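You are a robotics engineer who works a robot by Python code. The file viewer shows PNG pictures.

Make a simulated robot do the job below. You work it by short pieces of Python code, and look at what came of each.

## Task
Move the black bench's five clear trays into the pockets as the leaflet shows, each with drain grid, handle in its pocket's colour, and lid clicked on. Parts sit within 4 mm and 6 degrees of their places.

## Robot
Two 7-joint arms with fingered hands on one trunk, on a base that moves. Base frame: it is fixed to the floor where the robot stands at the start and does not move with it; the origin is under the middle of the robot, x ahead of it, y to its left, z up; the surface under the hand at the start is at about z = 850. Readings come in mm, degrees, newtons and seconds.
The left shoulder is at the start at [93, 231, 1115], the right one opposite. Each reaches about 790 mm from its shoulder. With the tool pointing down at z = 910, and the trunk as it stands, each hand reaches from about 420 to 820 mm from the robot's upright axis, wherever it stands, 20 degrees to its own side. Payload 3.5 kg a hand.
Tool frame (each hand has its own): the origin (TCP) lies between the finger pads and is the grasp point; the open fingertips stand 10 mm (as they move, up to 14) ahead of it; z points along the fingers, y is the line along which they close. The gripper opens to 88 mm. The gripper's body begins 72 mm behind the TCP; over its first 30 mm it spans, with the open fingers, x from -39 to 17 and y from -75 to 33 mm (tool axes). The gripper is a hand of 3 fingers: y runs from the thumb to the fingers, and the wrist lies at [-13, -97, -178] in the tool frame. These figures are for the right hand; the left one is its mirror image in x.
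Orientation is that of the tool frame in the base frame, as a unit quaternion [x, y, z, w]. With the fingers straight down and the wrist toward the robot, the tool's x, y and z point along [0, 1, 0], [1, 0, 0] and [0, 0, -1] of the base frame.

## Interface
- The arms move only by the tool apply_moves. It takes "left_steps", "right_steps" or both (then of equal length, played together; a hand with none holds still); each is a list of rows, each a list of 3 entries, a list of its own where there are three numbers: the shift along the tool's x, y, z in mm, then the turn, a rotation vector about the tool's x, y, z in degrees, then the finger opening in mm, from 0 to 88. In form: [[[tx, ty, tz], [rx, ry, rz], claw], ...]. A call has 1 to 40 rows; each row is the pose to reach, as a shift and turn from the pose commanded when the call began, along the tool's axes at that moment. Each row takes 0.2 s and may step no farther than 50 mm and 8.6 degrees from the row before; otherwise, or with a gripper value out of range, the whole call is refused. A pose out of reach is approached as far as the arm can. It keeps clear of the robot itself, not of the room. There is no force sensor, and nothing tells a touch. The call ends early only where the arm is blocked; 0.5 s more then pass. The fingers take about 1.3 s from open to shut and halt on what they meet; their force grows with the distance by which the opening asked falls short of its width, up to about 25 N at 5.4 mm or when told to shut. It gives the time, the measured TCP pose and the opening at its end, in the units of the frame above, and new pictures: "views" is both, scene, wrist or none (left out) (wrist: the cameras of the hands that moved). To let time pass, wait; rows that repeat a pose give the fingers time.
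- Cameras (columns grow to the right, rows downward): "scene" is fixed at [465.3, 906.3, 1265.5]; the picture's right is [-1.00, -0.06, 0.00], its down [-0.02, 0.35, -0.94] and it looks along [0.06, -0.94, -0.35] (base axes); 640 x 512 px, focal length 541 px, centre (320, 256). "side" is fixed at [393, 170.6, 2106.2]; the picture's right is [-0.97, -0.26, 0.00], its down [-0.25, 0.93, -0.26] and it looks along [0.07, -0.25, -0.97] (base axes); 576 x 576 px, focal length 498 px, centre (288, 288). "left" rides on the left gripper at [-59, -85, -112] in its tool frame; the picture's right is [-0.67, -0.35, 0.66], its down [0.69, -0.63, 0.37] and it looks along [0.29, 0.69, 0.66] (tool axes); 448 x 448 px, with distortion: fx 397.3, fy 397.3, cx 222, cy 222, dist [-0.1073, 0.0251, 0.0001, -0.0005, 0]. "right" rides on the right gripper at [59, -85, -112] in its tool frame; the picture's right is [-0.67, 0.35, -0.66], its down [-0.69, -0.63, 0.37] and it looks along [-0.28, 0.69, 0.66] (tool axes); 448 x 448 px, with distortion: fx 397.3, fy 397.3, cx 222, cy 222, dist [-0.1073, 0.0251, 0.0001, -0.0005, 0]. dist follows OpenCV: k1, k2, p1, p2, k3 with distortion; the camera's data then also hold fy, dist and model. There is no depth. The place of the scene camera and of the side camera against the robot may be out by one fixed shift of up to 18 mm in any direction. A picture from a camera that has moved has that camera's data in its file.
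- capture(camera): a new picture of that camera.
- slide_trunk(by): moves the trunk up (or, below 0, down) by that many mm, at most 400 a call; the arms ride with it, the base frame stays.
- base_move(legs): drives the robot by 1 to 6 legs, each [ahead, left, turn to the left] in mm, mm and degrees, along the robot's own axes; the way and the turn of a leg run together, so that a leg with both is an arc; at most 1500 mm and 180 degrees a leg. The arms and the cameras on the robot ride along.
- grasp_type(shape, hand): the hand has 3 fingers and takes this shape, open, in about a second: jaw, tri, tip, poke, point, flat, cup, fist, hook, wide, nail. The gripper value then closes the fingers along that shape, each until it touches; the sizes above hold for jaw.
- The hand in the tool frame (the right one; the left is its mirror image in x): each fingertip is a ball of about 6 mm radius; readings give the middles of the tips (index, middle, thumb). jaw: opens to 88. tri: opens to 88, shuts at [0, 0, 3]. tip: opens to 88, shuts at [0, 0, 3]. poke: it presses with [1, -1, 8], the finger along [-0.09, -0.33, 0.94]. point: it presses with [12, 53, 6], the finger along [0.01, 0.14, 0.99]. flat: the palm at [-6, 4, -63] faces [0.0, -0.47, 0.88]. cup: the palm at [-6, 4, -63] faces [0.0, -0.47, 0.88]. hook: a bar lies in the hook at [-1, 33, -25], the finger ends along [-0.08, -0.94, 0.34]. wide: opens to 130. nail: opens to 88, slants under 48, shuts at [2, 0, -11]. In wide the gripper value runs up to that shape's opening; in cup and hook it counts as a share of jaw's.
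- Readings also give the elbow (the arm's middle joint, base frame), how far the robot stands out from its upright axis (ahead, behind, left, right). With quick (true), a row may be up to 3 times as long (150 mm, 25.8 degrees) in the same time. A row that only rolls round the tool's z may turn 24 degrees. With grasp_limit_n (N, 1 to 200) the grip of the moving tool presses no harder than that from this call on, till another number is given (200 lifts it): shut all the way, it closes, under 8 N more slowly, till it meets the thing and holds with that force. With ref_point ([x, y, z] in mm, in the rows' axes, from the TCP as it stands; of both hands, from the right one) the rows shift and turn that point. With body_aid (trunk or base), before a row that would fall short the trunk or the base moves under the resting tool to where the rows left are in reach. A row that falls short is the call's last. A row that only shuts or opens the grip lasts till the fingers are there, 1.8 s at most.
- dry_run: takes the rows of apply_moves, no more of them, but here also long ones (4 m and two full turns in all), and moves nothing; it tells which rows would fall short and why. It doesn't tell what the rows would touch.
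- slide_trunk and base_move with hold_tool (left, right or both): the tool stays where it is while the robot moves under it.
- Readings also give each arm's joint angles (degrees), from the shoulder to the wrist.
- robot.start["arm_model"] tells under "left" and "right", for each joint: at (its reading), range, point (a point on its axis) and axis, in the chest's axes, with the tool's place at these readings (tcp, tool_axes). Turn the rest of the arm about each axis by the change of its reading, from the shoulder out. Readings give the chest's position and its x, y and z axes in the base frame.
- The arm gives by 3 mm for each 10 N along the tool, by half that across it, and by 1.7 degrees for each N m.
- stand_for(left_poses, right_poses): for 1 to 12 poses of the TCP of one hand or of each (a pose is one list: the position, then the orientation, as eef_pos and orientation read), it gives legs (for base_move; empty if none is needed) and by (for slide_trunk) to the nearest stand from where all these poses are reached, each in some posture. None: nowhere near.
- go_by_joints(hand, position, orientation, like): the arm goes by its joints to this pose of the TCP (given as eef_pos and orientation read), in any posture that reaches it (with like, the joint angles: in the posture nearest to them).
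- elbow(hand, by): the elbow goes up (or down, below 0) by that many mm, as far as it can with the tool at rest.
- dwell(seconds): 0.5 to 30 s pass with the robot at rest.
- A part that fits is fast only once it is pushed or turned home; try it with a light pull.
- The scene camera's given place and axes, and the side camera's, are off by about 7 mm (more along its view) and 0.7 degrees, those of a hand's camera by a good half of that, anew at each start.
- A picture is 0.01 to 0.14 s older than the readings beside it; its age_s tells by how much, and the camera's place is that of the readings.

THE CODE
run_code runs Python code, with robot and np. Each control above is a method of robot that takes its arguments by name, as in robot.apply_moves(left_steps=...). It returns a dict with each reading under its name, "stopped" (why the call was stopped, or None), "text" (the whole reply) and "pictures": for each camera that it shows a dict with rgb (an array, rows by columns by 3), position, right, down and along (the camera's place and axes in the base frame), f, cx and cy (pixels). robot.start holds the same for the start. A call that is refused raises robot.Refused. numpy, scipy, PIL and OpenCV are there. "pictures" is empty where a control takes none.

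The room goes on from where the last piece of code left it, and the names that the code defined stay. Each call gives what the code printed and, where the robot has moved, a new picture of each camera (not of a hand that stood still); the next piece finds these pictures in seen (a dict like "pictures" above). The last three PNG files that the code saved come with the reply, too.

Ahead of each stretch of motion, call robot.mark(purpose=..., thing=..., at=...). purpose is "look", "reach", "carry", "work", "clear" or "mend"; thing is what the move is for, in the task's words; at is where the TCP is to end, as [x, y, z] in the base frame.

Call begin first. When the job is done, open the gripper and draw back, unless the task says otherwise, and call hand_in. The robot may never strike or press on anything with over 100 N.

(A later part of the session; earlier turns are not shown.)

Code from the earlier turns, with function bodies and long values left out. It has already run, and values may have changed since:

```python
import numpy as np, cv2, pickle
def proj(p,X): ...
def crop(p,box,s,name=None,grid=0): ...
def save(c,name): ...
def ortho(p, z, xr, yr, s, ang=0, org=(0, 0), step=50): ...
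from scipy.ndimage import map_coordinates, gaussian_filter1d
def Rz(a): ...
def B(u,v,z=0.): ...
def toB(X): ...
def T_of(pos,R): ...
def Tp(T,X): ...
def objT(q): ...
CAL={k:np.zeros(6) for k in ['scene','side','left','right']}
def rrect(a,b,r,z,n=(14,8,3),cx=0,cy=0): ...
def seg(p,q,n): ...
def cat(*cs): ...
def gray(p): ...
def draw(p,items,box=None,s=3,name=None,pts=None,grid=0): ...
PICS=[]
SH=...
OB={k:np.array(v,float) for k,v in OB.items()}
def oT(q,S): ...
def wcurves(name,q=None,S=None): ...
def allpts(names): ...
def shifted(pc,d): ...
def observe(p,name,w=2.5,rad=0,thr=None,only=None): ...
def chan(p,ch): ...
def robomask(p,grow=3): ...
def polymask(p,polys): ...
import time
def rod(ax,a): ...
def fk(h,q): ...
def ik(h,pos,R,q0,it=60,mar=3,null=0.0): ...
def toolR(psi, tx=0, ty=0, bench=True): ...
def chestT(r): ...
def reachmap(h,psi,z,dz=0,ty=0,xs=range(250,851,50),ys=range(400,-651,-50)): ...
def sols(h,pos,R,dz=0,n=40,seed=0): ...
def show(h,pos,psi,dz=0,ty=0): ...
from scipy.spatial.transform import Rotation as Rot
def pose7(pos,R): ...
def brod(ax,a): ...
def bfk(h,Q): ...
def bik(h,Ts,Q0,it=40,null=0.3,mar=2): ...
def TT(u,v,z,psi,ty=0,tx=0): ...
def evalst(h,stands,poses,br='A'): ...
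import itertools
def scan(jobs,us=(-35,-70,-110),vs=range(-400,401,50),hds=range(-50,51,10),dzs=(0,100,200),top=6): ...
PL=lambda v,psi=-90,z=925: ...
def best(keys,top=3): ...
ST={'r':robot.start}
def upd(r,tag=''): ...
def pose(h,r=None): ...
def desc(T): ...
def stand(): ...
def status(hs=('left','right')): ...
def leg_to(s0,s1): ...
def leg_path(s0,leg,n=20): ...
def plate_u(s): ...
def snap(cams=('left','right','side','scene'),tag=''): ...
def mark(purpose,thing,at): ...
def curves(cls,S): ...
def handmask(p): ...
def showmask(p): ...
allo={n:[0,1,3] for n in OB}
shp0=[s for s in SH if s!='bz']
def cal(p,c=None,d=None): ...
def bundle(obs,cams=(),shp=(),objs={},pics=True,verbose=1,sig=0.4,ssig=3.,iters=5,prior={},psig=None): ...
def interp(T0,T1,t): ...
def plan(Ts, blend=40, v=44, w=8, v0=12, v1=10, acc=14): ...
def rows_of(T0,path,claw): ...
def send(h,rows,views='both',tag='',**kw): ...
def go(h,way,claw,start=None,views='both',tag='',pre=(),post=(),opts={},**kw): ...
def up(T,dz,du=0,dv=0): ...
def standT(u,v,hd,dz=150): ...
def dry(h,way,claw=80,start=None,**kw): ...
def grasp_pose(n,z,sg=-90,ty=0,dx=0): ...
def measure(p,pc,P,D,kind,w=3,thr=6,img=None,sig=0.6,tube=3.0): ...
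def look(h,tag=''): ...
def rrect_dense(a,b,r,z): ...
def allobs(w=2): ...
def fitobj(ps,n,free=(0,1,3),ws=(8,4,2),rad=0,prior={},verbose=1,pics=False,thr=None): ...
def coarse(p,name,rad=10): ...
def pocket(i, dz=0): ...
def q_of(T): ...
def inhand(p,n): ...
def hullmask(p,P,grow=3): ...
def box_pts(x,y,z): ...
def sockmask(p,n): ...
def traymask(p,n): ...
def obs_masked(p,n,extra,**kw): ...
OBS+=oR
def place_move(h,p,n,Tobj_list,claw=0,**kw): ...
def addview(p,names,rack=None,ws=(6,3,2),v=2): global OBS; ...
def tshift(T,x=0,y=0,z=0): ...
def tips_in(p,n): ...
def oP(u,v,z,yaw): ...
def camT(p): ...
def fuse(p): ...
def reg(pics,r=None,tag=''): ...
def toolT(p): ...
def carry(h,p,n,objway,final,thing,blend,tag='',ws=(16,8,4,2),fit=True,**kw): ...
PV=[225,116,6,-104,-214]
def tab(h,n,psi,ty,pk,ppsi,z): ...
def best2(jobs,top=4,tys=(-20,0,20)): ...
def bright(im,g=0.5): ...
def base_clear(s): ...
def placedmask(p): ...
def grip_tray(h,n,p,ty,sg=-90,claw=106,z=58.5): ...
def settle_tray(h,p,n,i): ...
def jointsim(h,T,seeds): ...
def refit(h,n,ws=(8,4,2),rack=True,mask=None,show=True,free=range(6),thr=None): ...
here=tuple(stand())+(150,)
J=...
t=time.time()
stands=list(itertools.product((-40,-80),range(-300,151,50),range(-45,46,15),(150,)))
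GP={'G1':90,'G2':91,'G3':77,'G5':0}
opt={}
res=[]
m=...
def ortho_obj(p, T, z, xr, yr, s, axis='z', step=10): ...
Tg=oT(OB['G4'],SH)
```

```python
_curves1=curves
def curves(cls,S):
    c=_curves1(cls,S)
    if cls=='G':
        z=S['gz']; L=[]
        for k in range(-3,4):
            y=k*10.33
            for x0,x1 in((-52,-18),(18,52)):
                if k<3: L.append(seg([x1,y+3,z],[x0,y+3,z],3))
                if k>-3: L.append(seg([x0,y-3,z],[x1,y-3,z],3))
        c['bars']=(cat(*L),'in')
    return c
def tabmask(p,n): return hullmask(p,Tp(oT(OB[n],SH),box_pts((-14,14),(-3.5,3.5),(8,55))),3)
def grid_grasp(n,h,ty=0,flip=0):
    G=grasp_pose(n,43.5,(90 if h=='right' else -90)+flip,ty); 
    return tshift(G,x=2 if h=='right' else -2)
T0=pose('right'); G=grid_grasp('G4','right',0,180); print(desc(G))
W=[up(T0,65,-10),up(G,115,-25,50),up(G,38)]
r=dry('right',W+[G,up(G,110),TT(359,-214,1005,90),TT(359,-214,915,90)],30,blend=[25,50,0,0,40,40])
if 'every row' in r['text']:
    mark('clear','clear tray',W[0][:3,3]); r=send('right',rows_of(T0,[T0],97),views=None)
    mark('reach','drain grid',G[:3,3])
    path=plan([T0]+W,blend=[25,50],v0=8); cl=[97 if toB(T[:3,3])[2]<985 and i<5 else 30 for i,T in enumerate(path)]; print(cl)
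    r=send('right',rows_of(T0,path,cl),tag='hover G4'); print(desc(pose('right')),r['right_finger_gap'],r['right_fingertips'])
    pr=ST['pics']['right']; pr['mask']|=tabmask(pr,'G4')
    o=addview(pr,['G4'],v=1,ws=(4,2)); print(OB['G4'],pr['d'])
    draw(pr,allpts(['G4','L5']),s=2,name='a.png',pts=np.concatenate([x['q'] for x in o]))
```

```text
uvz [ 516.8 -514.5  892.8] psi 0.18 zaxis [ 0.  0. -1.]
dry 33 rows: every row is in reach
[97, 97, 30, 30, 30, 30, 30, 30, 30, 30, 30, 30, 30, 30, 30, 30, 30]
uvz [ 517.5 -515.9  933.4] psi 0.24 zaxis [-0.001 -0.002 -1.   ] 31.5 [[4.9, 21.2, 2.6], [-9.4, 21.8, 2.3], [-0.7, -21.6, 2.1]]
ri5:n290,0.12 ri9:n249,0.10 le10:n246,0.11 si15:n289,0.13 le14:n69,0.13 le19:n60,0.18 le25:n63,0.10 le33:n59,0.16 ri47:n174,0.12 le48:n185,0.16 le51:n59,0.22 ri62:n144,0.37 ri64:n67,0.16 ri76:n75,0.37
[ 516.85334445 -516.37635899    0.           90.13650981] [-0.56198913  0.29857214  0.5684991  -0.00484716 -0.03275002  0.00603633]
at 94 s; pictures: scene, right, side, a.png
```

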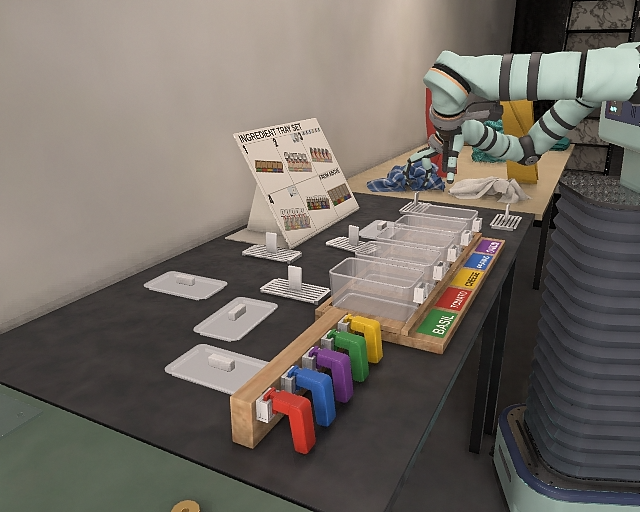

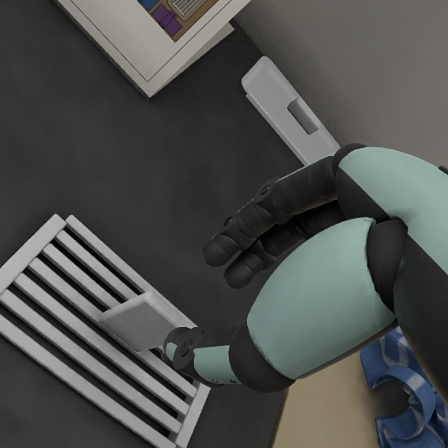

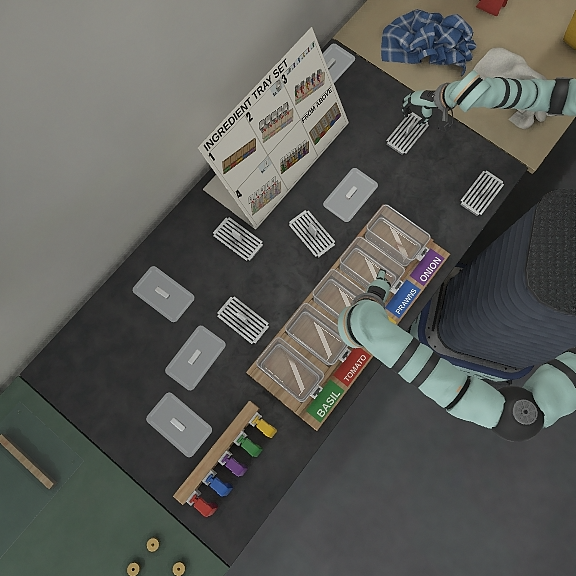

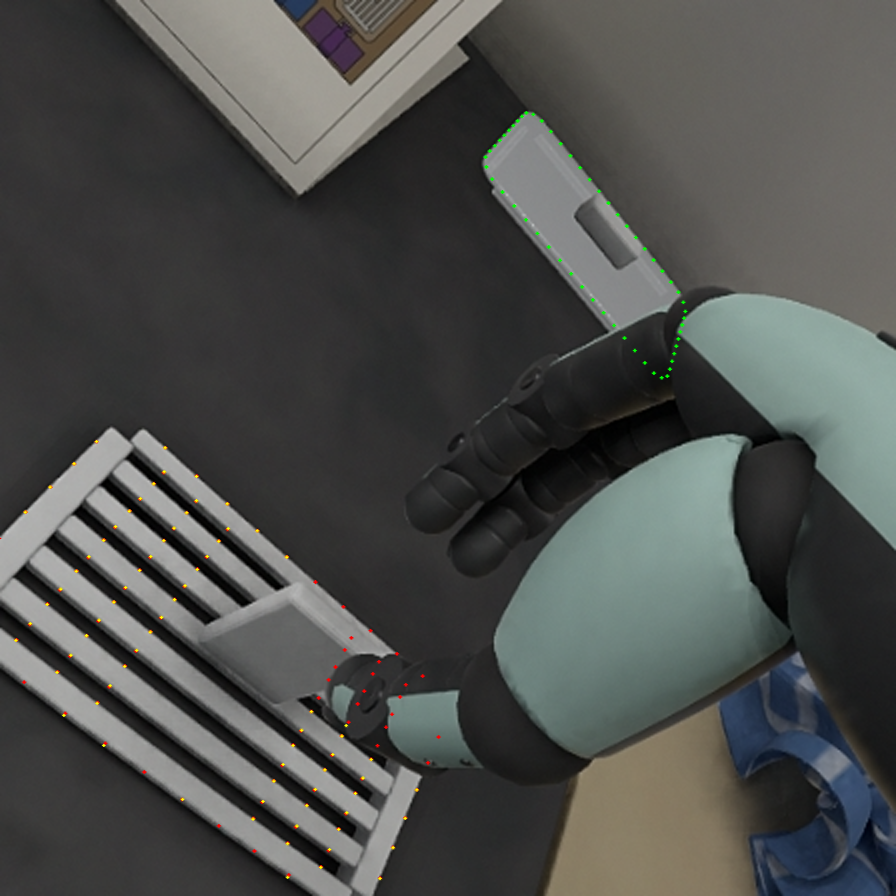

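```python
def grip_grid(h,n,p,ty=0,flip=0):
    G=grid_grasp(n,h,ty,flip)
    r=go(h,[G],30,start=toolT(p),post=[0,0,0],opts=dict(grasp_limit_n=15),tag='grip '+n,v=25)
    OB[n+'h']=np.r_[OB[n][:4],0,0]; p=ST['pics'][h]; p['mask']|=tabmask(p,n+'h')
    p=refit(h,n+'h',ws=(6,4,2),rack=False); tips_in(p,n+'h'); print(r['clock']); return p
pr=grip_grid('right','G4',pr,0,180)
```

```text
6 rows; end uvz [ 517.5 -512.8  890.6] psi 0.24 zaxis [-0.001 -0.002 -1.   ] gap 2.7 | err [ 0.6  1.6 -2.2] 0.16 deg q [ 22.  33. -20. 101.  40. -98.  80.]
ri78:n39,0.72
G4h [ 519.31 -517.02   -0.19   91.58   -0.84   -1.  ] [0.61 0.17 0.86 0.42 0.76 0.84]
tips in part [[8.6, -4.6, 39.2], [-5.8, -3.1, 38.6], [4.8, 8.3, 40.0]]
98.3
at 98 s; pictures: scene, right, side, a.png
```

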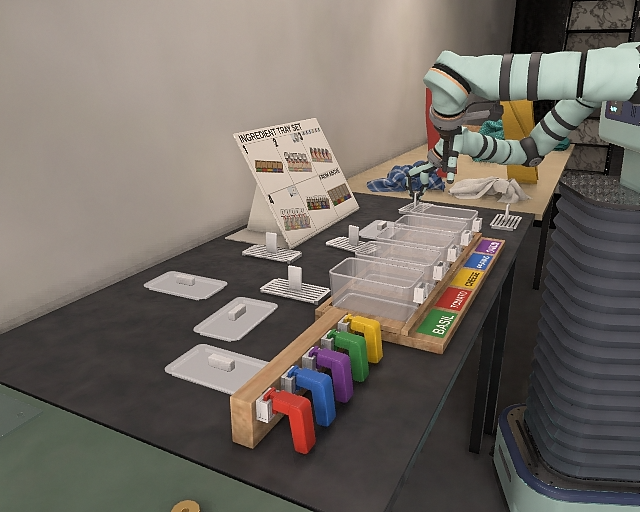

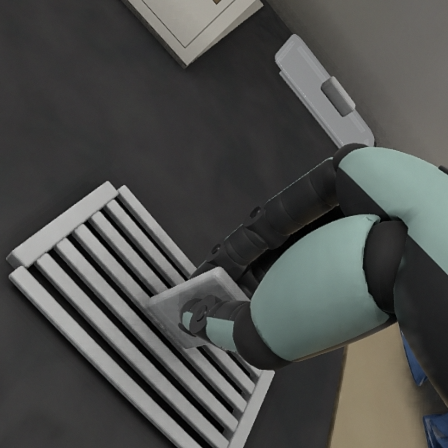

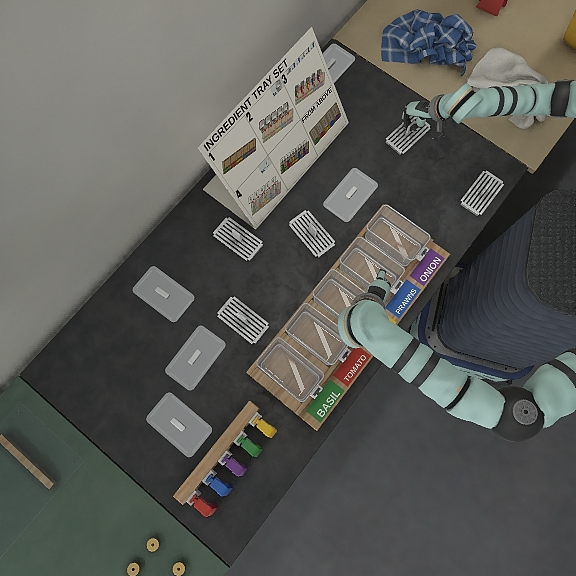

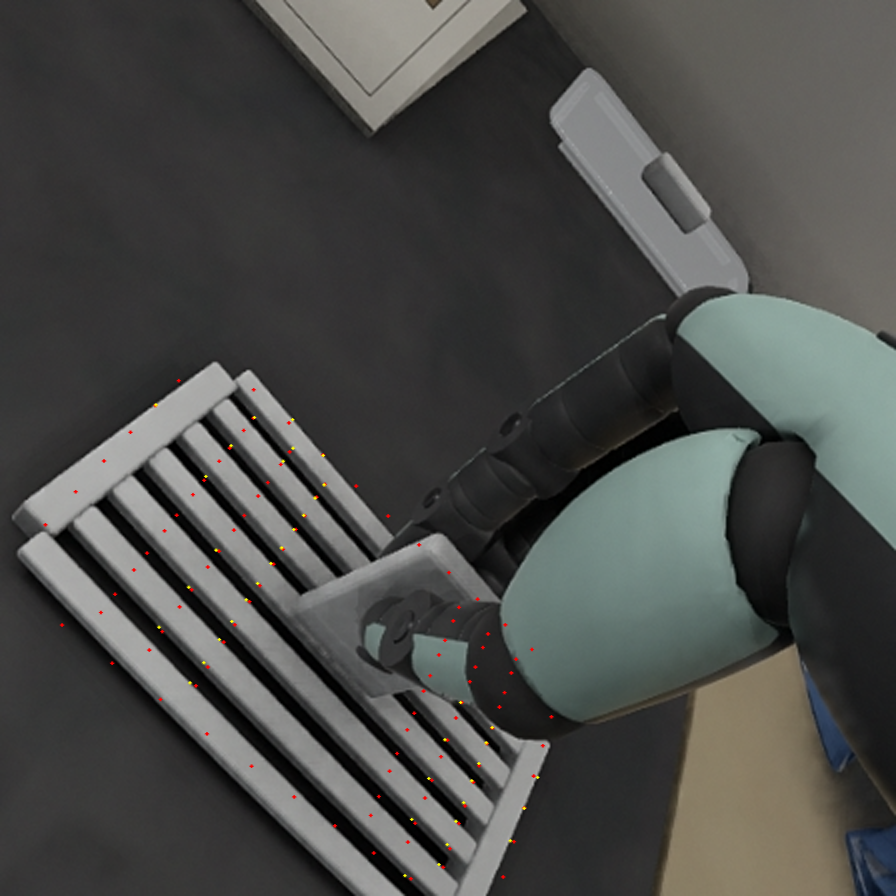

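```python
def search(p,n,span,pivot=(0,0,0),N=3000,rounds=((4.,1.),(2.5,.4),(1.3,.15)),keep=12,seed=0,clip=12):
    pc=cal(p); T0=oT(OB[n],SH); cs=curves(n[0],SH); rng=np.random.default_rng(seed); pivot=np.array(pivot,float)
    def mk(d):
        R=Rot.from_rotvec(d[:,3:],degrees=True).as_matrix(); t=d[:,:3]+pivot-R@pivot
        return T0[:3,:3]@R, t@T0[:3,:3].T+T0[:3,3]
    def score(d,sg):
        R,t=mk(d); sc=np.zeros(len(d)); cache={}
        for k,((P,D),kind) in cs.items():
            ch=kind.split(':')[1] if ':' in kind else None; kind=kind.split(':')[0]
            if ch not in cache: cache[ch]=cv2.GaussianBlur(gray(p) if ch is None else chan(p,ch),(0,0),sg*.6)
            g=cache[ch]
            X=np.einsum('nij,mj->nmi',R,P)+t[:,None]; uv=proj(pc,X); tt=proj(pc,X+np.einsum('nij,mj->nmi',R,D)*.5)-uv
            tt/=np.linalg.norm(tt,axis=2,keepdims=True)+1e-9; nn=np.stack([tt[...,1],-tt[...,0]],-1); H,W=g.shape
            ii=np.clip(np.round(uv).astype(int),0,[W-1,H-1]); ok=(uv[...,0]>1)&(uv[...,0]<W-2)&(uv[...,1]>1)&(uv[...,1]<H-2)
            if p.get('mask') is not None: ok&=~p['mask'][ii[...,1],ii[...,0]]
            f=lambda o:map_coordinates(g,[uv[...,1]+o*nn[...,1],uv[...,0]+o*nn[...,0]],order=1,mode='nearest')
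            if kind=='ridge':
                o=1.5+2.2*pc['f']/((X-pc['position'])@pc['along']); r=f(0)-np.maximum(f(o),f(-o))
            else:
                r=(f(sg*.6)-f(-sg*.6))/2; r=r if kind=='in' else (-r if kind=='out' else abs(r))
            sc+=(np.tanh(r/clip)*ok).sum(1)
        return sc
    best=np.zeros((1,6))
    for i,(sg,f) in enumerate(rounds):
        d=best[rng.integers(len(best),size=N)]+rng.uniform(-1,1,(N,6))*np.array(span)*f; d[:len(best)]=best
        s=score(d,sg); o=np.argsort(-s)[:keep]; best=d[o]
    R,t=mk(best[:1]); OB[n]=q_of(T_of(t[0],R[0])); return s[o[0]]
OB['G4h']=np.r_[OB['G4'][:4],0,0]
t=time.time(); print(search(pr,'G4h',(4,4,3,8,6,10),pivot=(0,0,40)),time.time()-t)
pr=refit('right','G4h',ws=(3,2),rack=False); tips_in(pr,'G4h')
```

```text
83.05912017822266 0.6839501857757568
ri78:n86,0.48
G4h [ 515.38 -515.34    0.4    82.77    0.86   -0.05] [0.19 0.06 0.27 0.14 0.24 0.24]
tips in part [[7.3, -6.3, 38.9], [-7.1, -7.0, 38.0], [1.6, 5.9, 39.3]]
at 98 s; pictures: a.png
```

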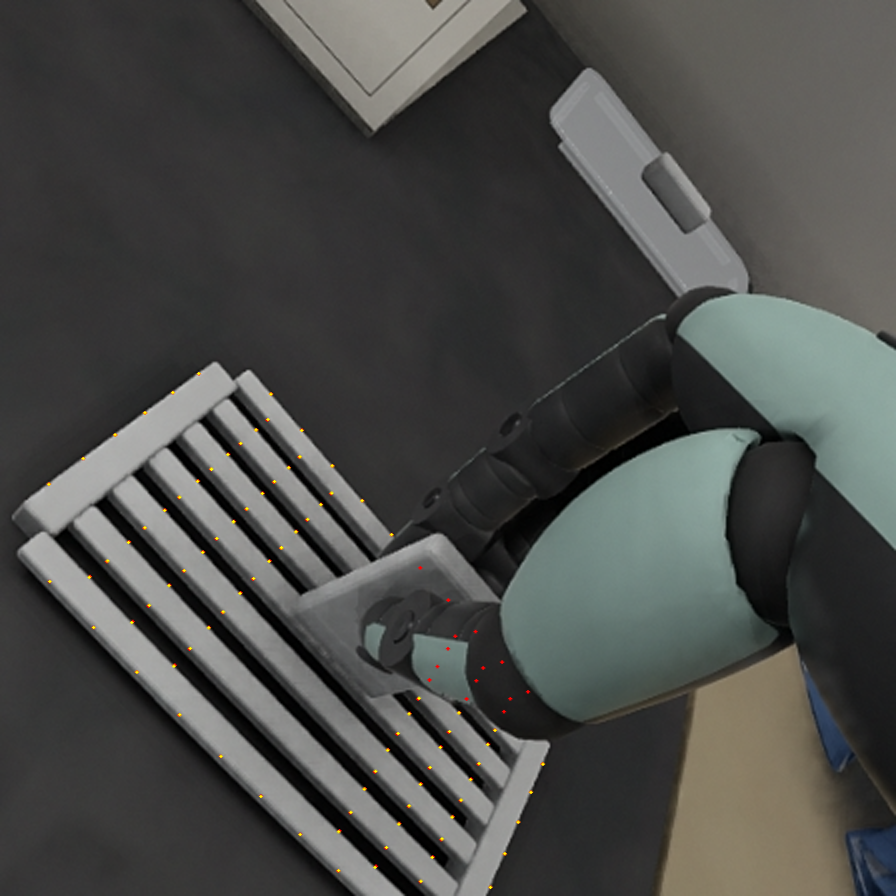

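```python
def in_tray(i,dz,yaw=0): 
    q=OB['Tp%d'%i].copy(); q[2]=SH['rh']; q[4:]=0
    return oT(q,SH)@T_of([0,0,dz],Rz(yaw))
def refit_grid(h,n,span=(3,3,3,8,6,6),rack=True):
    p=ST['pics'][h]; p['mask']=handmask(p)|tabmask(p,n); search(p,n,span,pivot=(0,0,40))
    p['mask']=handmask(p)|tabmask(p,n)
    p=refit(h,n,ws=(3,2),rack=rack,mask=lambda p,n:hullmask(p,allpts([n])[0],6),show=False)
    draw(p,allpts([n]+[k for k in OB if k[:2]=='Tp']),s=2,name='a.png'); tips_in(p,n); return p
ss=snap(('side',))['side']
for n in('Tp3','Tp4'):
    OB[n][2]=SH['rh']; OB[n][4:]=0
fitobj([ss],'Tp4',ws=(2,2))
q=OB['G4h']; pq=OB['Tp4']
pr=carry('right',pr,'G4h',[oP(q[0]-5,q[1]+5,95,q[3]+6),oP(pq[0]+8,pq[1]-15,130,175),in_tray(4,70+12,180)],in_tray(4,2.5,180),'drain grid',[45,25],tag='G4 over tray',fit=False)
pr=refit_grid('right','G4h'); print(np.round(q_of(in_tray(4,2.5,180)),2))
```

```text
si79:n107,0.18
Tp4 [ 358.59 -215.16   17.98   -0.37    0.      0.  ] [0.18 0.15 0.23]
dry 18 rows: every row is in reach
17 rows; end uvz [ 355.9 -211.   990.9] psi 96.95 zaxis [ 0.001  0.011 -1.   ] gap 2.7 | err [0.2 2.2 0.3] 0.33 deg q [ 51.  13. -34.  88.  83. -95.   9.]
ri81:n80,0.55
G4h [ 358.77 -216.27   99.8  -177.      4.42   -2.1 ] [0.06 0.21 0.29 0.14 0.23 0.23]
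pic d [ 0.33  0.61  0.08 -0.09  0.07  0.03] 36
tips in part [[7.9, -5.5, 37.9], [-4.5, -6.3, 39.9], [0.9, 7.9, 38.4]]
[ 358.59 -215.16   20.48  179.63    0.      0.  ]
at 103 s; pictures: scene, right, side, a.png
```

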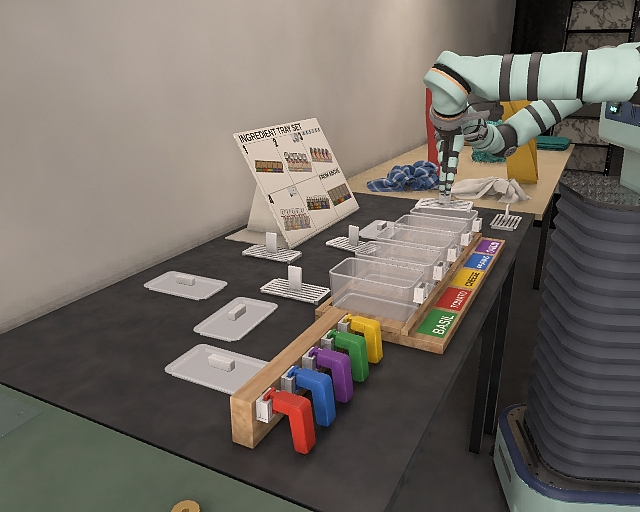

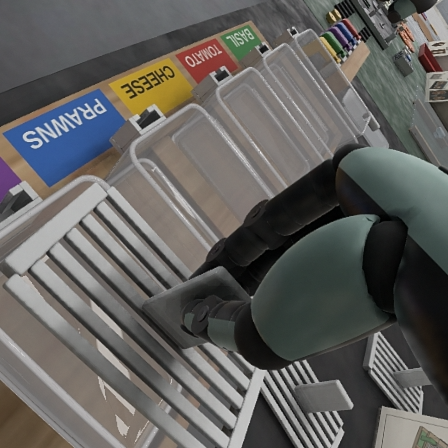

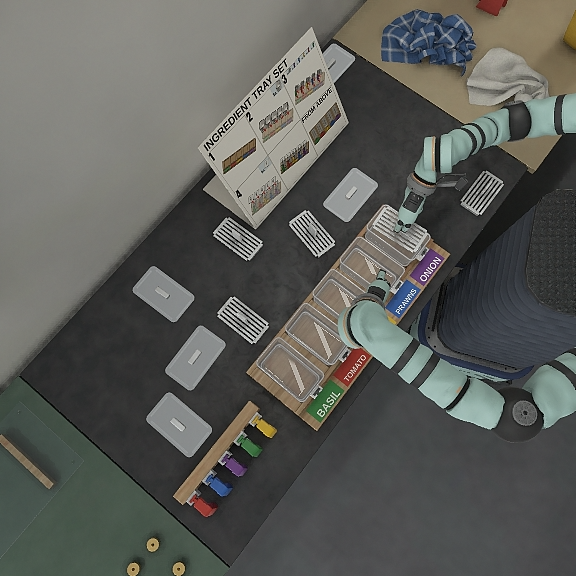

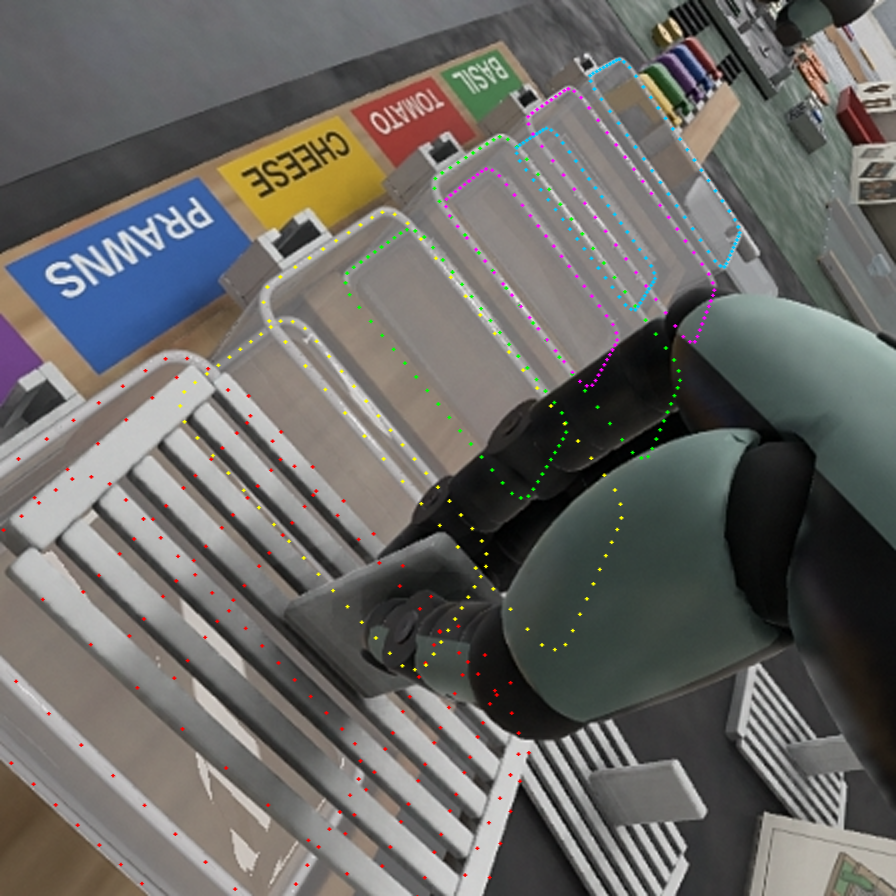

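```python
r=place_move('right',pr,'G4h',[in_tray(4,68,180),in_tray(4,3.2,180)],v=22,w=3,v0=5,v1=4,acc=8,blend=6,tag='G4 down')
pr=refit_grid('right','G4h',span=(2,2,2,3,3,3)); print(np.round(q_of(in_tray(4,2.5,180)),2))
```

```text
8 rows; end uvz [ 354.3 -214.5  912.1] psi 93.79 zaxis [ 0.042  0.088 -0.995] gap 2.2 | err [-1.2 -0.6  0.1] 0.25 deg q [ 41.  13. -39.  86.  70. -77.  -1.]
ri83:n65,0.47
G4h [ 358.17 -216.     21.52  179.54    0.14   -0.13] [0.07 0.24 0.29 0.15 0.25 0.23]
pic d [ 0.07  0.02  0.1   0.02  0.01 -0.01] 21
tips in part [[8.0, -4.4, 38.8], [-7.3, -6.1, 39.0], [1.4, 8.0, 38.4]]
[ 358.59 -215.16   20.48  179.63    0.      0.  ]
at 105 s; pictures: scene, right, side, a.png
```

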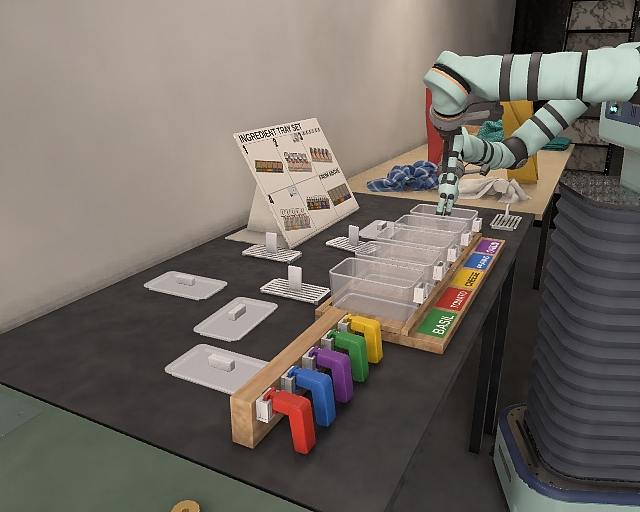

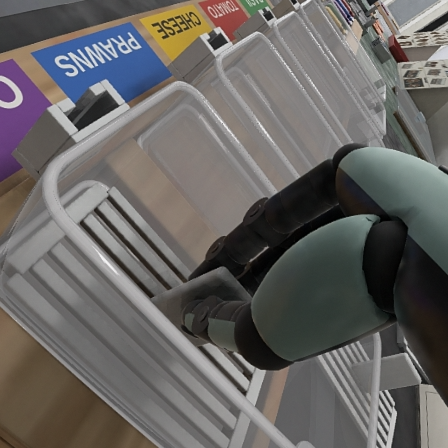

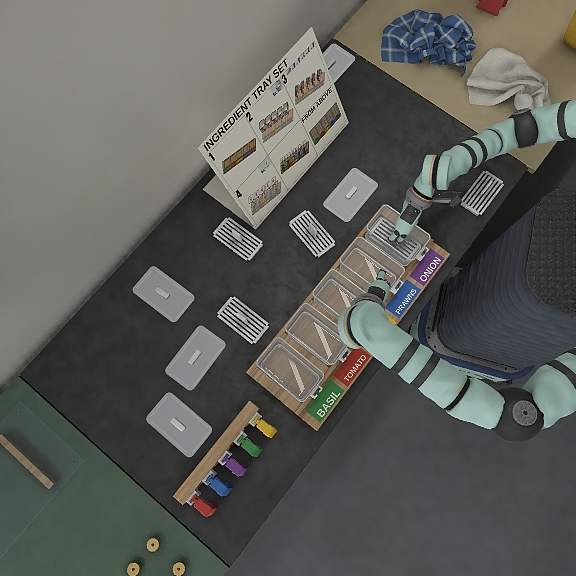

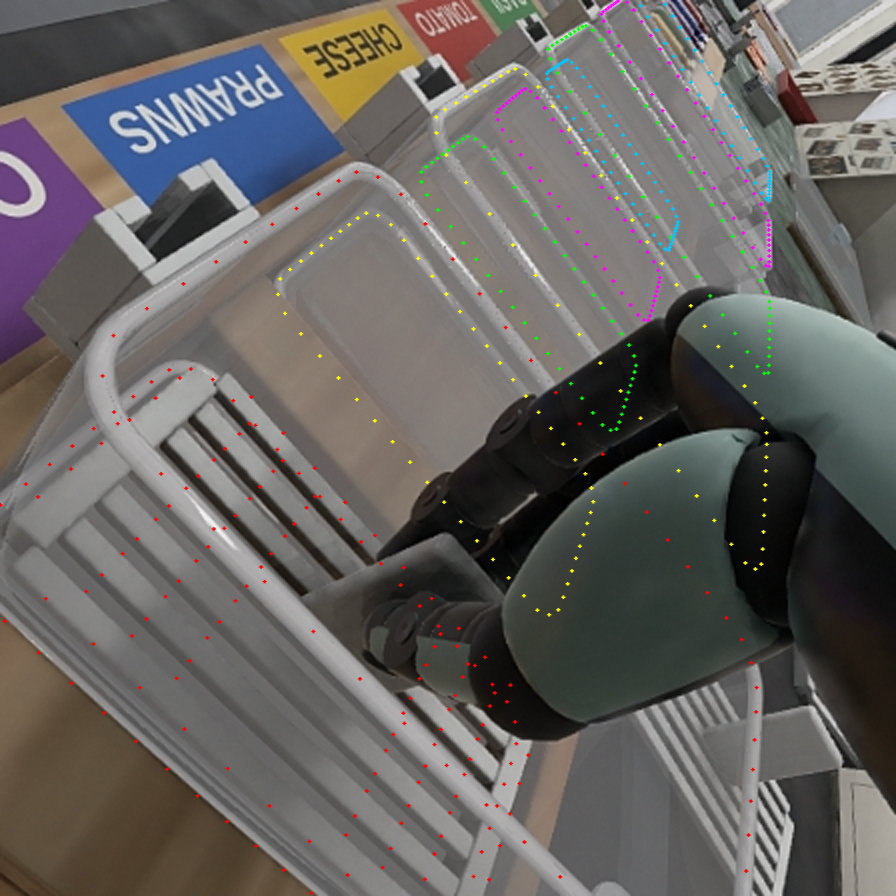

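```python
T0=pose('right'); T1=up(T0,-3,.3,.5)
r=send('right',rows_of(T0,[T1,T1,T1],[0,0,22]),tag='G4 released'); print(desc(pose('right')),r['right_finger_gap'])
pr=refit_grid('right','G4h',span=(2,2,2,3,3,3)); print(np.round(q_of(in_tray(4,2.5,180)),2))
```

```text
uvz [ 355.4 -214.8  908.5] psi 93.21 zaxis [ 0.045  0.089 -0.995] 19.6
ri85:n47,0.40
G4h [ 357.71 -213.27   21.44 -179.86    0.24   -0.15] [0.08 0.3  0.34 0.18 0.31 0.29]
pic d [ 0.04  0.23  0.19  0.   -0.   -0.02] 18
tips in part [[7.4, -14.3, 35.8], [-6.6, -13.8, 37.0], [1.2, 16.8, 33.9]]
[ 358.59 -215.16   20.48  179.63    0.      0.  ]
at 107 s; pictures: scene, right, side, a.png
```

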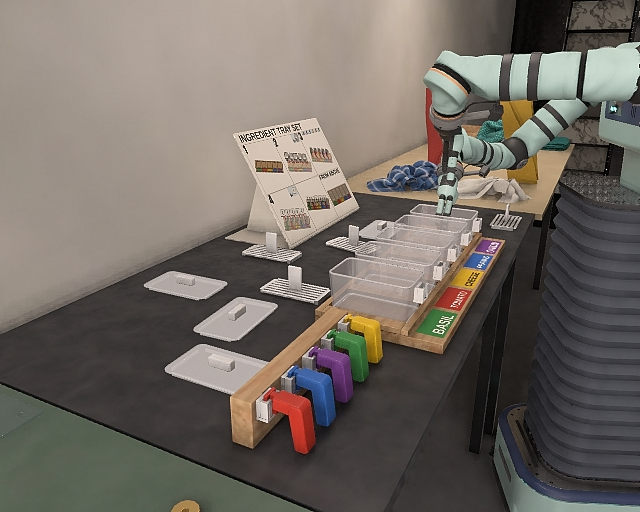

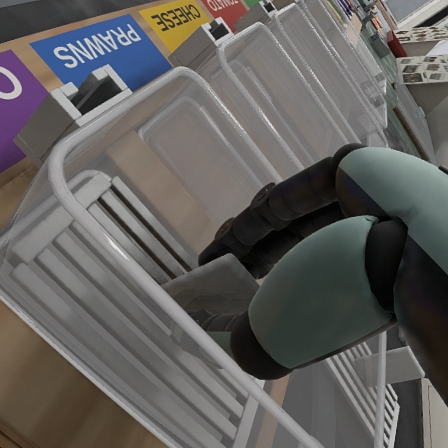

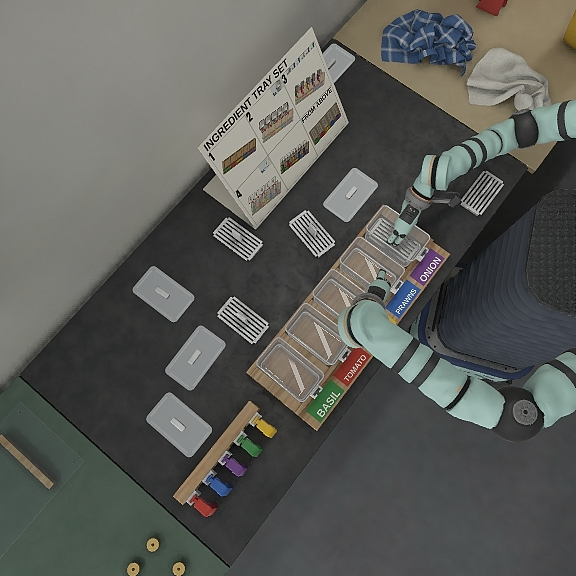

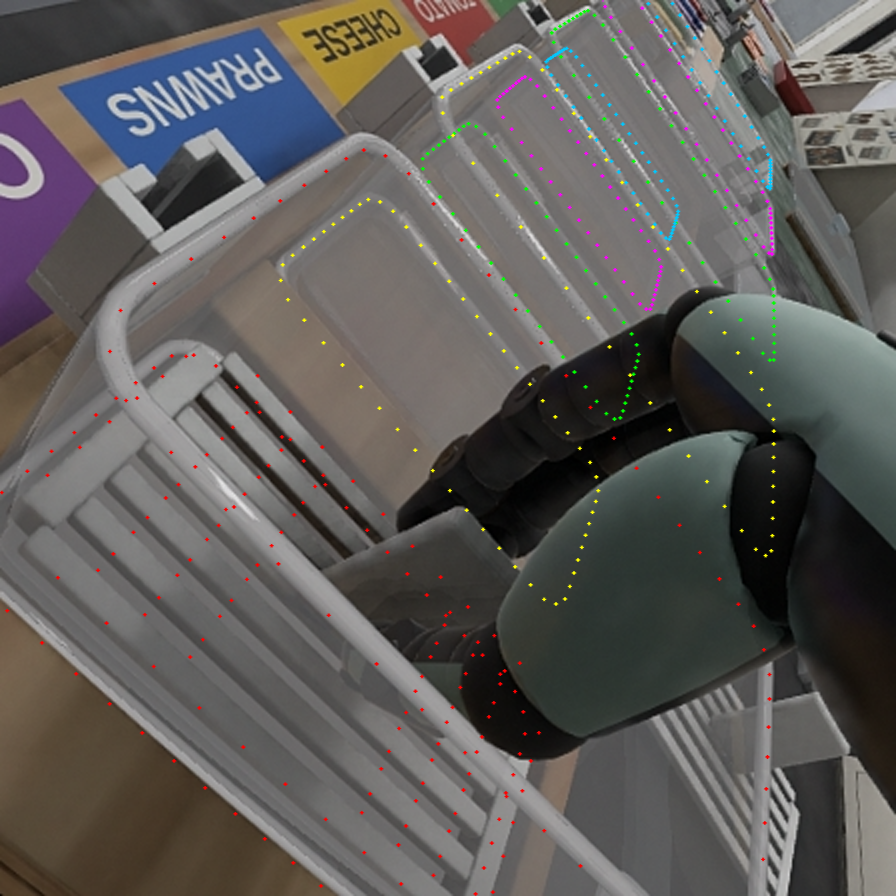

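```python
T0=pose('right'); W=up(T0,60); W2=TT(355,-222,1050,85)
mark('clear','drain grid',W2[:3,3])
r=go('right',[W,W2],[22,22],v0=8,blend=15,tag='clear of P4')
pr=ST['pics']['right']
S4=(-40,0,30); lg=leg_to(stand(),S4); pth=leg_path(stand(),lg); print(lg,min(base_clear(s) for s in pth),pth[:,0].max())
mark('reach','drain grid',B(536,195,893))
r=upd(robot.base_move(legs=[lg])); status()
```

```text
6 rows; end uvz [ 354.1 -222.5 1051.1] psi 85.59 zaxis [-0.     0.002 -1.   ] gap 22.8 | err [-0.9 -0.5  1.1] 0.61 deg q [  56.   18.  -36.   97.   84. -100.   32.]
[214.4808522048273, 387.1888648967712, 7.499999999999999] 56.948009936125274 -39.48273539867046
t 111.9 stand [-43.9   7.   29.8] chest [-49.5, 21.0, 1250.2] trunk [-325.0, 130.0]
left uvz [ 254.8  500.3 1072.6] psi -67.76 zaxis [-0.001 -0.007 -1.   ] gap 93.6 q [72.8, 67.0, -66.5, 74.1, 156.6, -95.2, -51.0] elbow [ -51.  525. 1266.]
right uvz [ 338.7  276.1 1050.8] psi 93.22 zaxis [ 0.001  0.002 -1.   ] gap 22.8 q [56.5, 18.2, -36.2, 96.9, 84.3, -100.0, 31.8] elbow [ 353.  -80. 1102.]
at 112 s; pictures: scene, right, left, side
```

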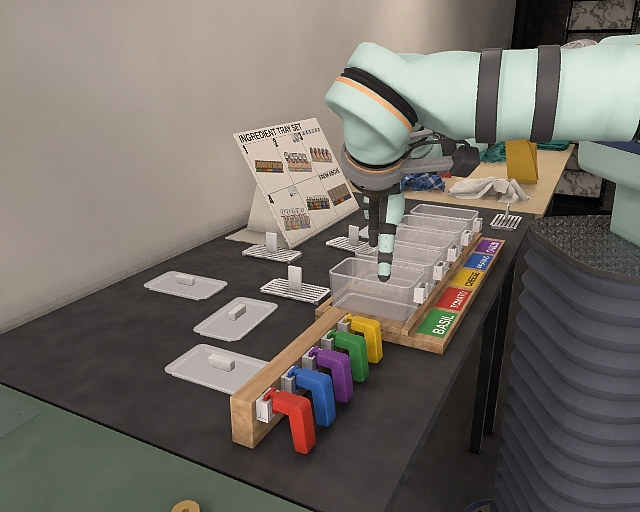

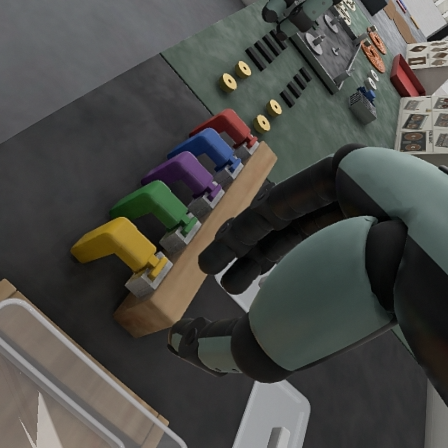

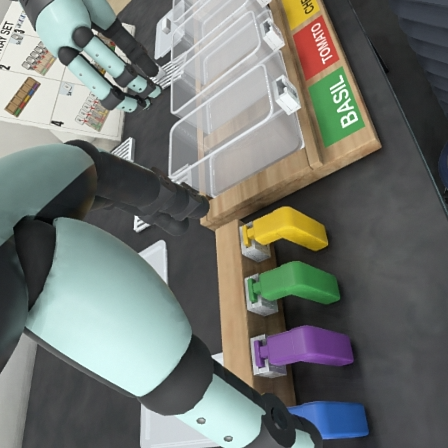

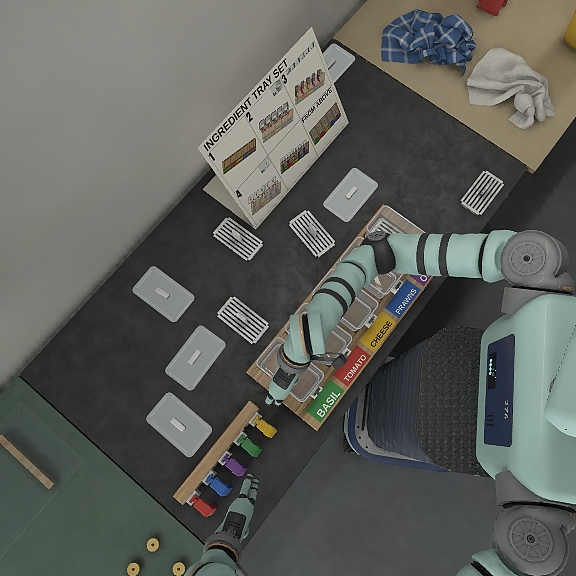

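```python
S4p=reg(seen,ST['r'],'S4')
for k in('left','right'): S4p[k]['mask']=handmask(S4p[k])
def grid_grasp(n,h,ty=0,flip=0):
    s=1 if h=='right' else -1
    return tshift(grasp_pose(n,44,s*(90+4.5)+flip,ty),x=1.5*s)
def put_pose(i,ty,z=914): return TT(356,PV[i],z,94,ty,-5)
for n,i,ty,fl in (('G1',1,0,0),('G2',0,-20,0),('G3',2,15,0),('G5',3,15,180)):
    G=grid_grasp(n,'right',ty,fl); print(n,desc(G))
    _=dry('right',[up(G,120),G,up(G,120),up(put_pose(i,ty),100),put_pose(i,ty)],30,blend=0)
print(desc(TT(356,0,914,94,0,-5)))
```

```text
G1 uvz [537.  194.9 893.3] psi 94.62 zaxis [ 0.  0. -1.]
dry 20 rows: every row is in reach
G2 uvz [690.   32.2 892.8] psi 95.25 zaxis [ 0.341  0.031 -0.94 ]
dry 29 rows: every row is in reach
G3 uvz [ 542.9 -103.8  893.7] psi 81.02 zaxis [-0.256  0.04  -0.966]
dry 25 rows: every row is in reach
G5 uvz [ 248.5 -489.9  893.7] psi 4.17 zaxis [-0.019  0.258 -0.966]
dry 39 rows: right hand would fall short: row 6, 7, 8, 9, 10, 11, 12, 13, 14, 15, 16, 17, 18, 19, 20, 21, 22, 23, 24, 25, 26, 27, 28, 29, 30, 31, 32, 33 (row 6: joint 4 at its end (1 is at the shoulder); short by 4.0 mm and 0.0 degrees; another posture of the arm reaches the last pose; with body_aid the robot looks for a place from which the rows are in reach)
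uvz [356.   0. 914.] psi 94.00 zaxis [-0.006  0.087 -0.996]
at 112 s; pictures: scene, side
```

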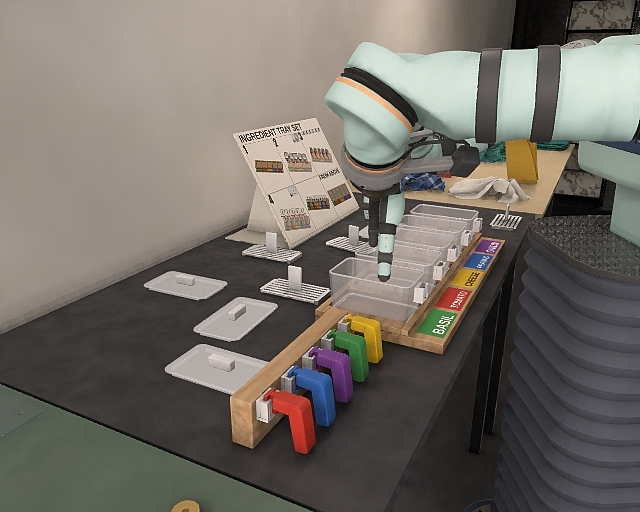

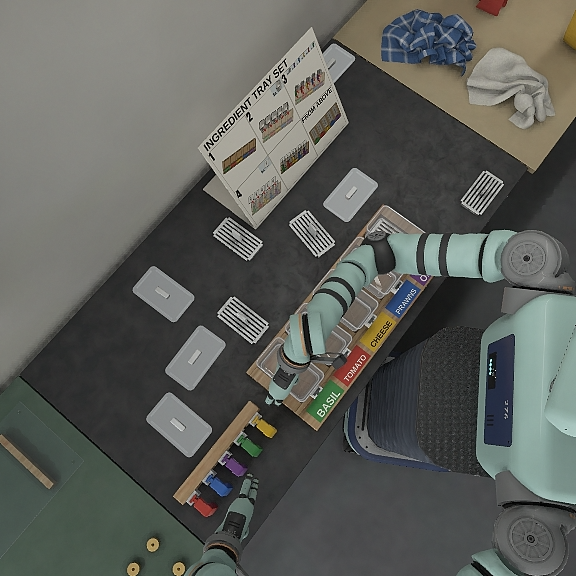

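```python
def hover_grid(h,n,way,blend,ty=0,flip=0,claw=26,first=None,start=None):
    G=grid_grasp(n,h,ty,flip); way=list(way)+[up(G,38,-10*abs(ty)/20*(1 if ty*(1 if h=='left' else -1)>0 else -1))]
    r=dry(h,way+[G],claw,blend=list(blend)+[0])
    if 'every row' not in r['text']: return None
    mark('reach','drain grid',G[:3,3])
    go(h,way,claw,blend=blend,tag='hover '+n,v0=9,start=start)
    p=ST['pics'][h]; p['mask']|=tabmask(p,n)
    o=addview(p,[n],v=1,ws=(4,2)); print(OB[n],np.round(p['d'],2))
    draw(p,allpts([n]),s=2,name='a.png',pts=np.concatenate([x['q'] for x in o])); return p
G=grid_grasp('G1','right')
pr=hover_grid('right','G1',[up(G,115,-25,8)],[50])
```

```text
dry 10 rows: every row is in reach
9 rows; end uvz [538.1 193.4 931.3] psi 94.61 zaxis [-0.004  0.001 -1.   ] gap 25.5 | err [ 1.1 -1.5 -0. ] 0.26 deg q [ 53.  22. -22.  57.  89. -85. -23.]
ri9:n249,0.10 le10:n246,0.11 si15:n289,0.13 le14:n69,0.13 le19:n60,0.18 le25:n63,0.10 le33:n59,0.16 ri47:n174,0.12 le48:n185,0.16 le51:n59,0.22 ri62:n144,0.37 ri64:n67,0.16 ri76:n75,0.42 ri93:n80,0.45
[538.26131696 195.02737513   0.          -0.04571577] [ 0.25  0.27  0.02 -0.01  0.02 -0.01]
at 114 s; pictures: scene, right, side, a.png
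```

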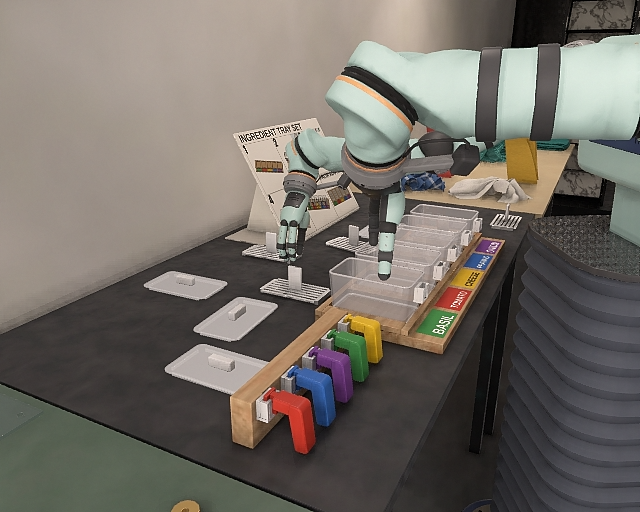

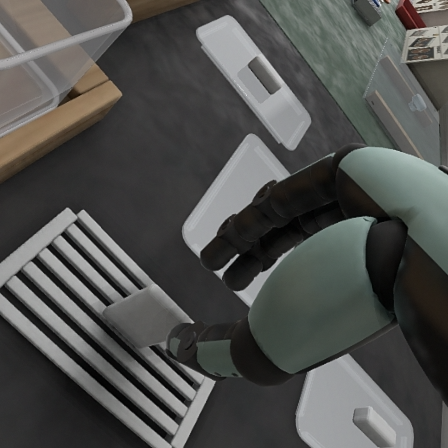

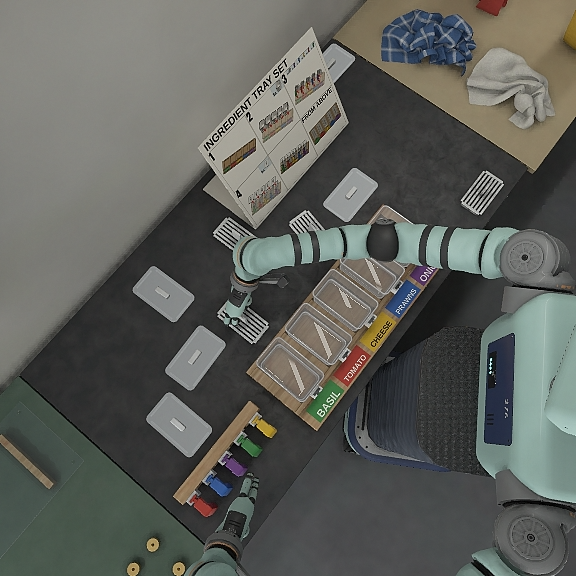

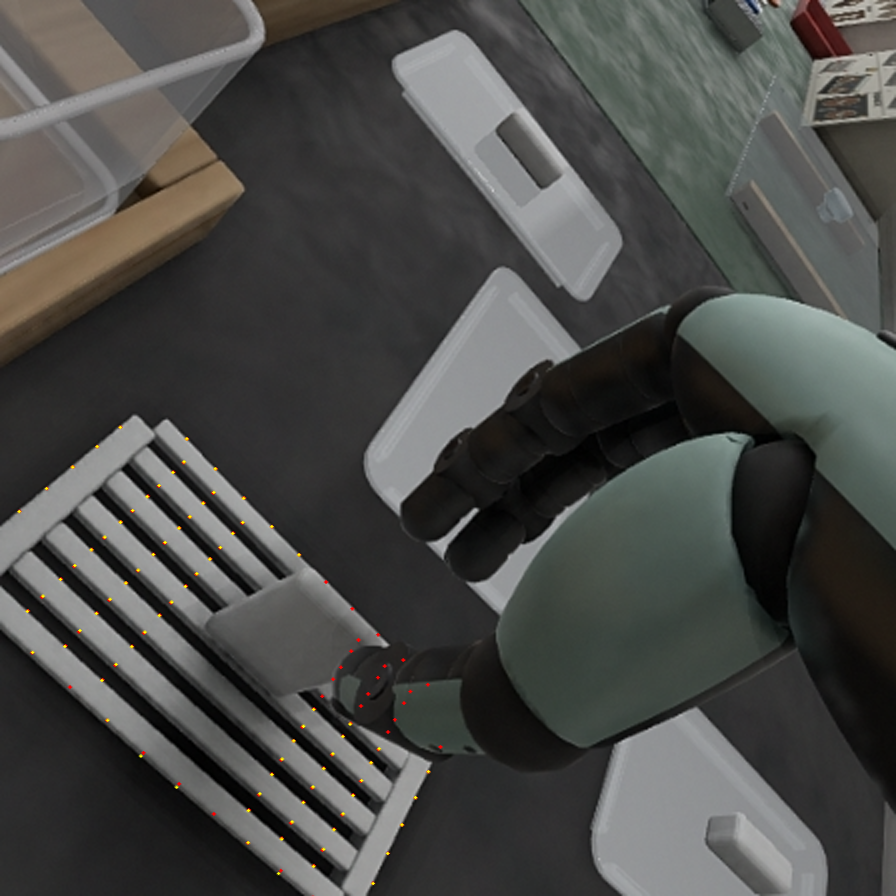

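```python
OBS=[o for o in OBS if not (o['name'][0]=='G' and o['p']['id'] in (76,93))]
bundle(OBS,cams=list(CAL),shp=shp0,objs=allo,verbose=0,iters=3)
def grip_grid(h,n,p,ty=0,flip=0):
    G=grid_grasp(n,h,ty,flip)
    r=go(h,[G],26,start=toolT(p),post=[0,0],opts=dict(grasp_limit_n=15),tag='grip '+n,v=25)
    OB[n+'h']=np.r_[OB[n][:4],0,0]
    return refit_grid(h,n+'h',span=(4,4,2,7,5,8),rack=False)
def carry_grid(h,n,p,i,yaw=0,extra=()):
    q=OB[n]; pq=OB['Tp%d'%i]; F=in_tray(i,3.2,yaw); y1=q[3]+((yaw-q[3]+180)%360-180)
    way=[oP(q[0],q[1],108,q[3]+(y1-q[3])*.05)]+list(extra)+[oP(pq[0],pq[1],125,y1),in_tray(i,70+12,yaw)]
    p=carry(h,p,n,way,F,'drain grid',[35]+[80]*len(extra)+[18],tag=n+' over tray',fit=False)
    if p is None: return None
    p=refit_grid(h,n); print('goal',np.round(q_of(F),2)); return p
o=fitobj(pr,'G1',ws=(3,2))
pr=grip_grid('right','G1',pr)
if ST['r']['right_finger_gap']<8 and abs(OB['G1h'][2])<3: pr=carry_grid('right','G1h',pr,1)
```

```text
ri93:n78,0.50
G1 [538.2  195.25   0.    -0.06   0.     0.  ] [0.08 0.03 0.05]
5 rows; end uvz [537.4 195.8 893.1] psi 94.61 zaxis [-0.004  0.001 -1.   ] gap 0.4 | err [ 0.7  0.7 -0.2] 0.31 deg q [ 52.  20. -22.  51.  86. -80. -29.]
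ri95:n85,0.59
G1h [539.4  195.28   0.69   4.37  -0.34   0.11] [0.06 0.19 0.27 0.13 0.27 0.26]
tips in part [[-8.6, 5.6, 39.1], [6.2, 7.2, 40.3], [-2.9, -6.3, 40.5]]
dry 12 rows: every row is in reach
11 rows; end uvz [354.  116.2 991.2] psi 90.54 zaxis [ 0.005  0.007 -1.   ] gap 0.0 | err [-2.6  0.2 -1.5] 0.52 deg q [ 31.  37. -28. 122.  86. -97.  26.]
ri97:n41,0.99
G1h [358.53 115.76  99.73  -7.77  -7.34   3.03] [0.22 0.95 1.33 0.53 0.72 0.66]
pic d [-0.29  0.34  0.02 -0.04 -0.03 -0.02] 12
tips in part [[-9.1, 0.2, 37.6], [3.7, -0.0, 41.0], [-6.1, -12.3, 38.3]]
goal [359.36 116.08  21.18   0.68   0.     0.  ]
at 119 s; pictures: scene, right, side, a.png
```

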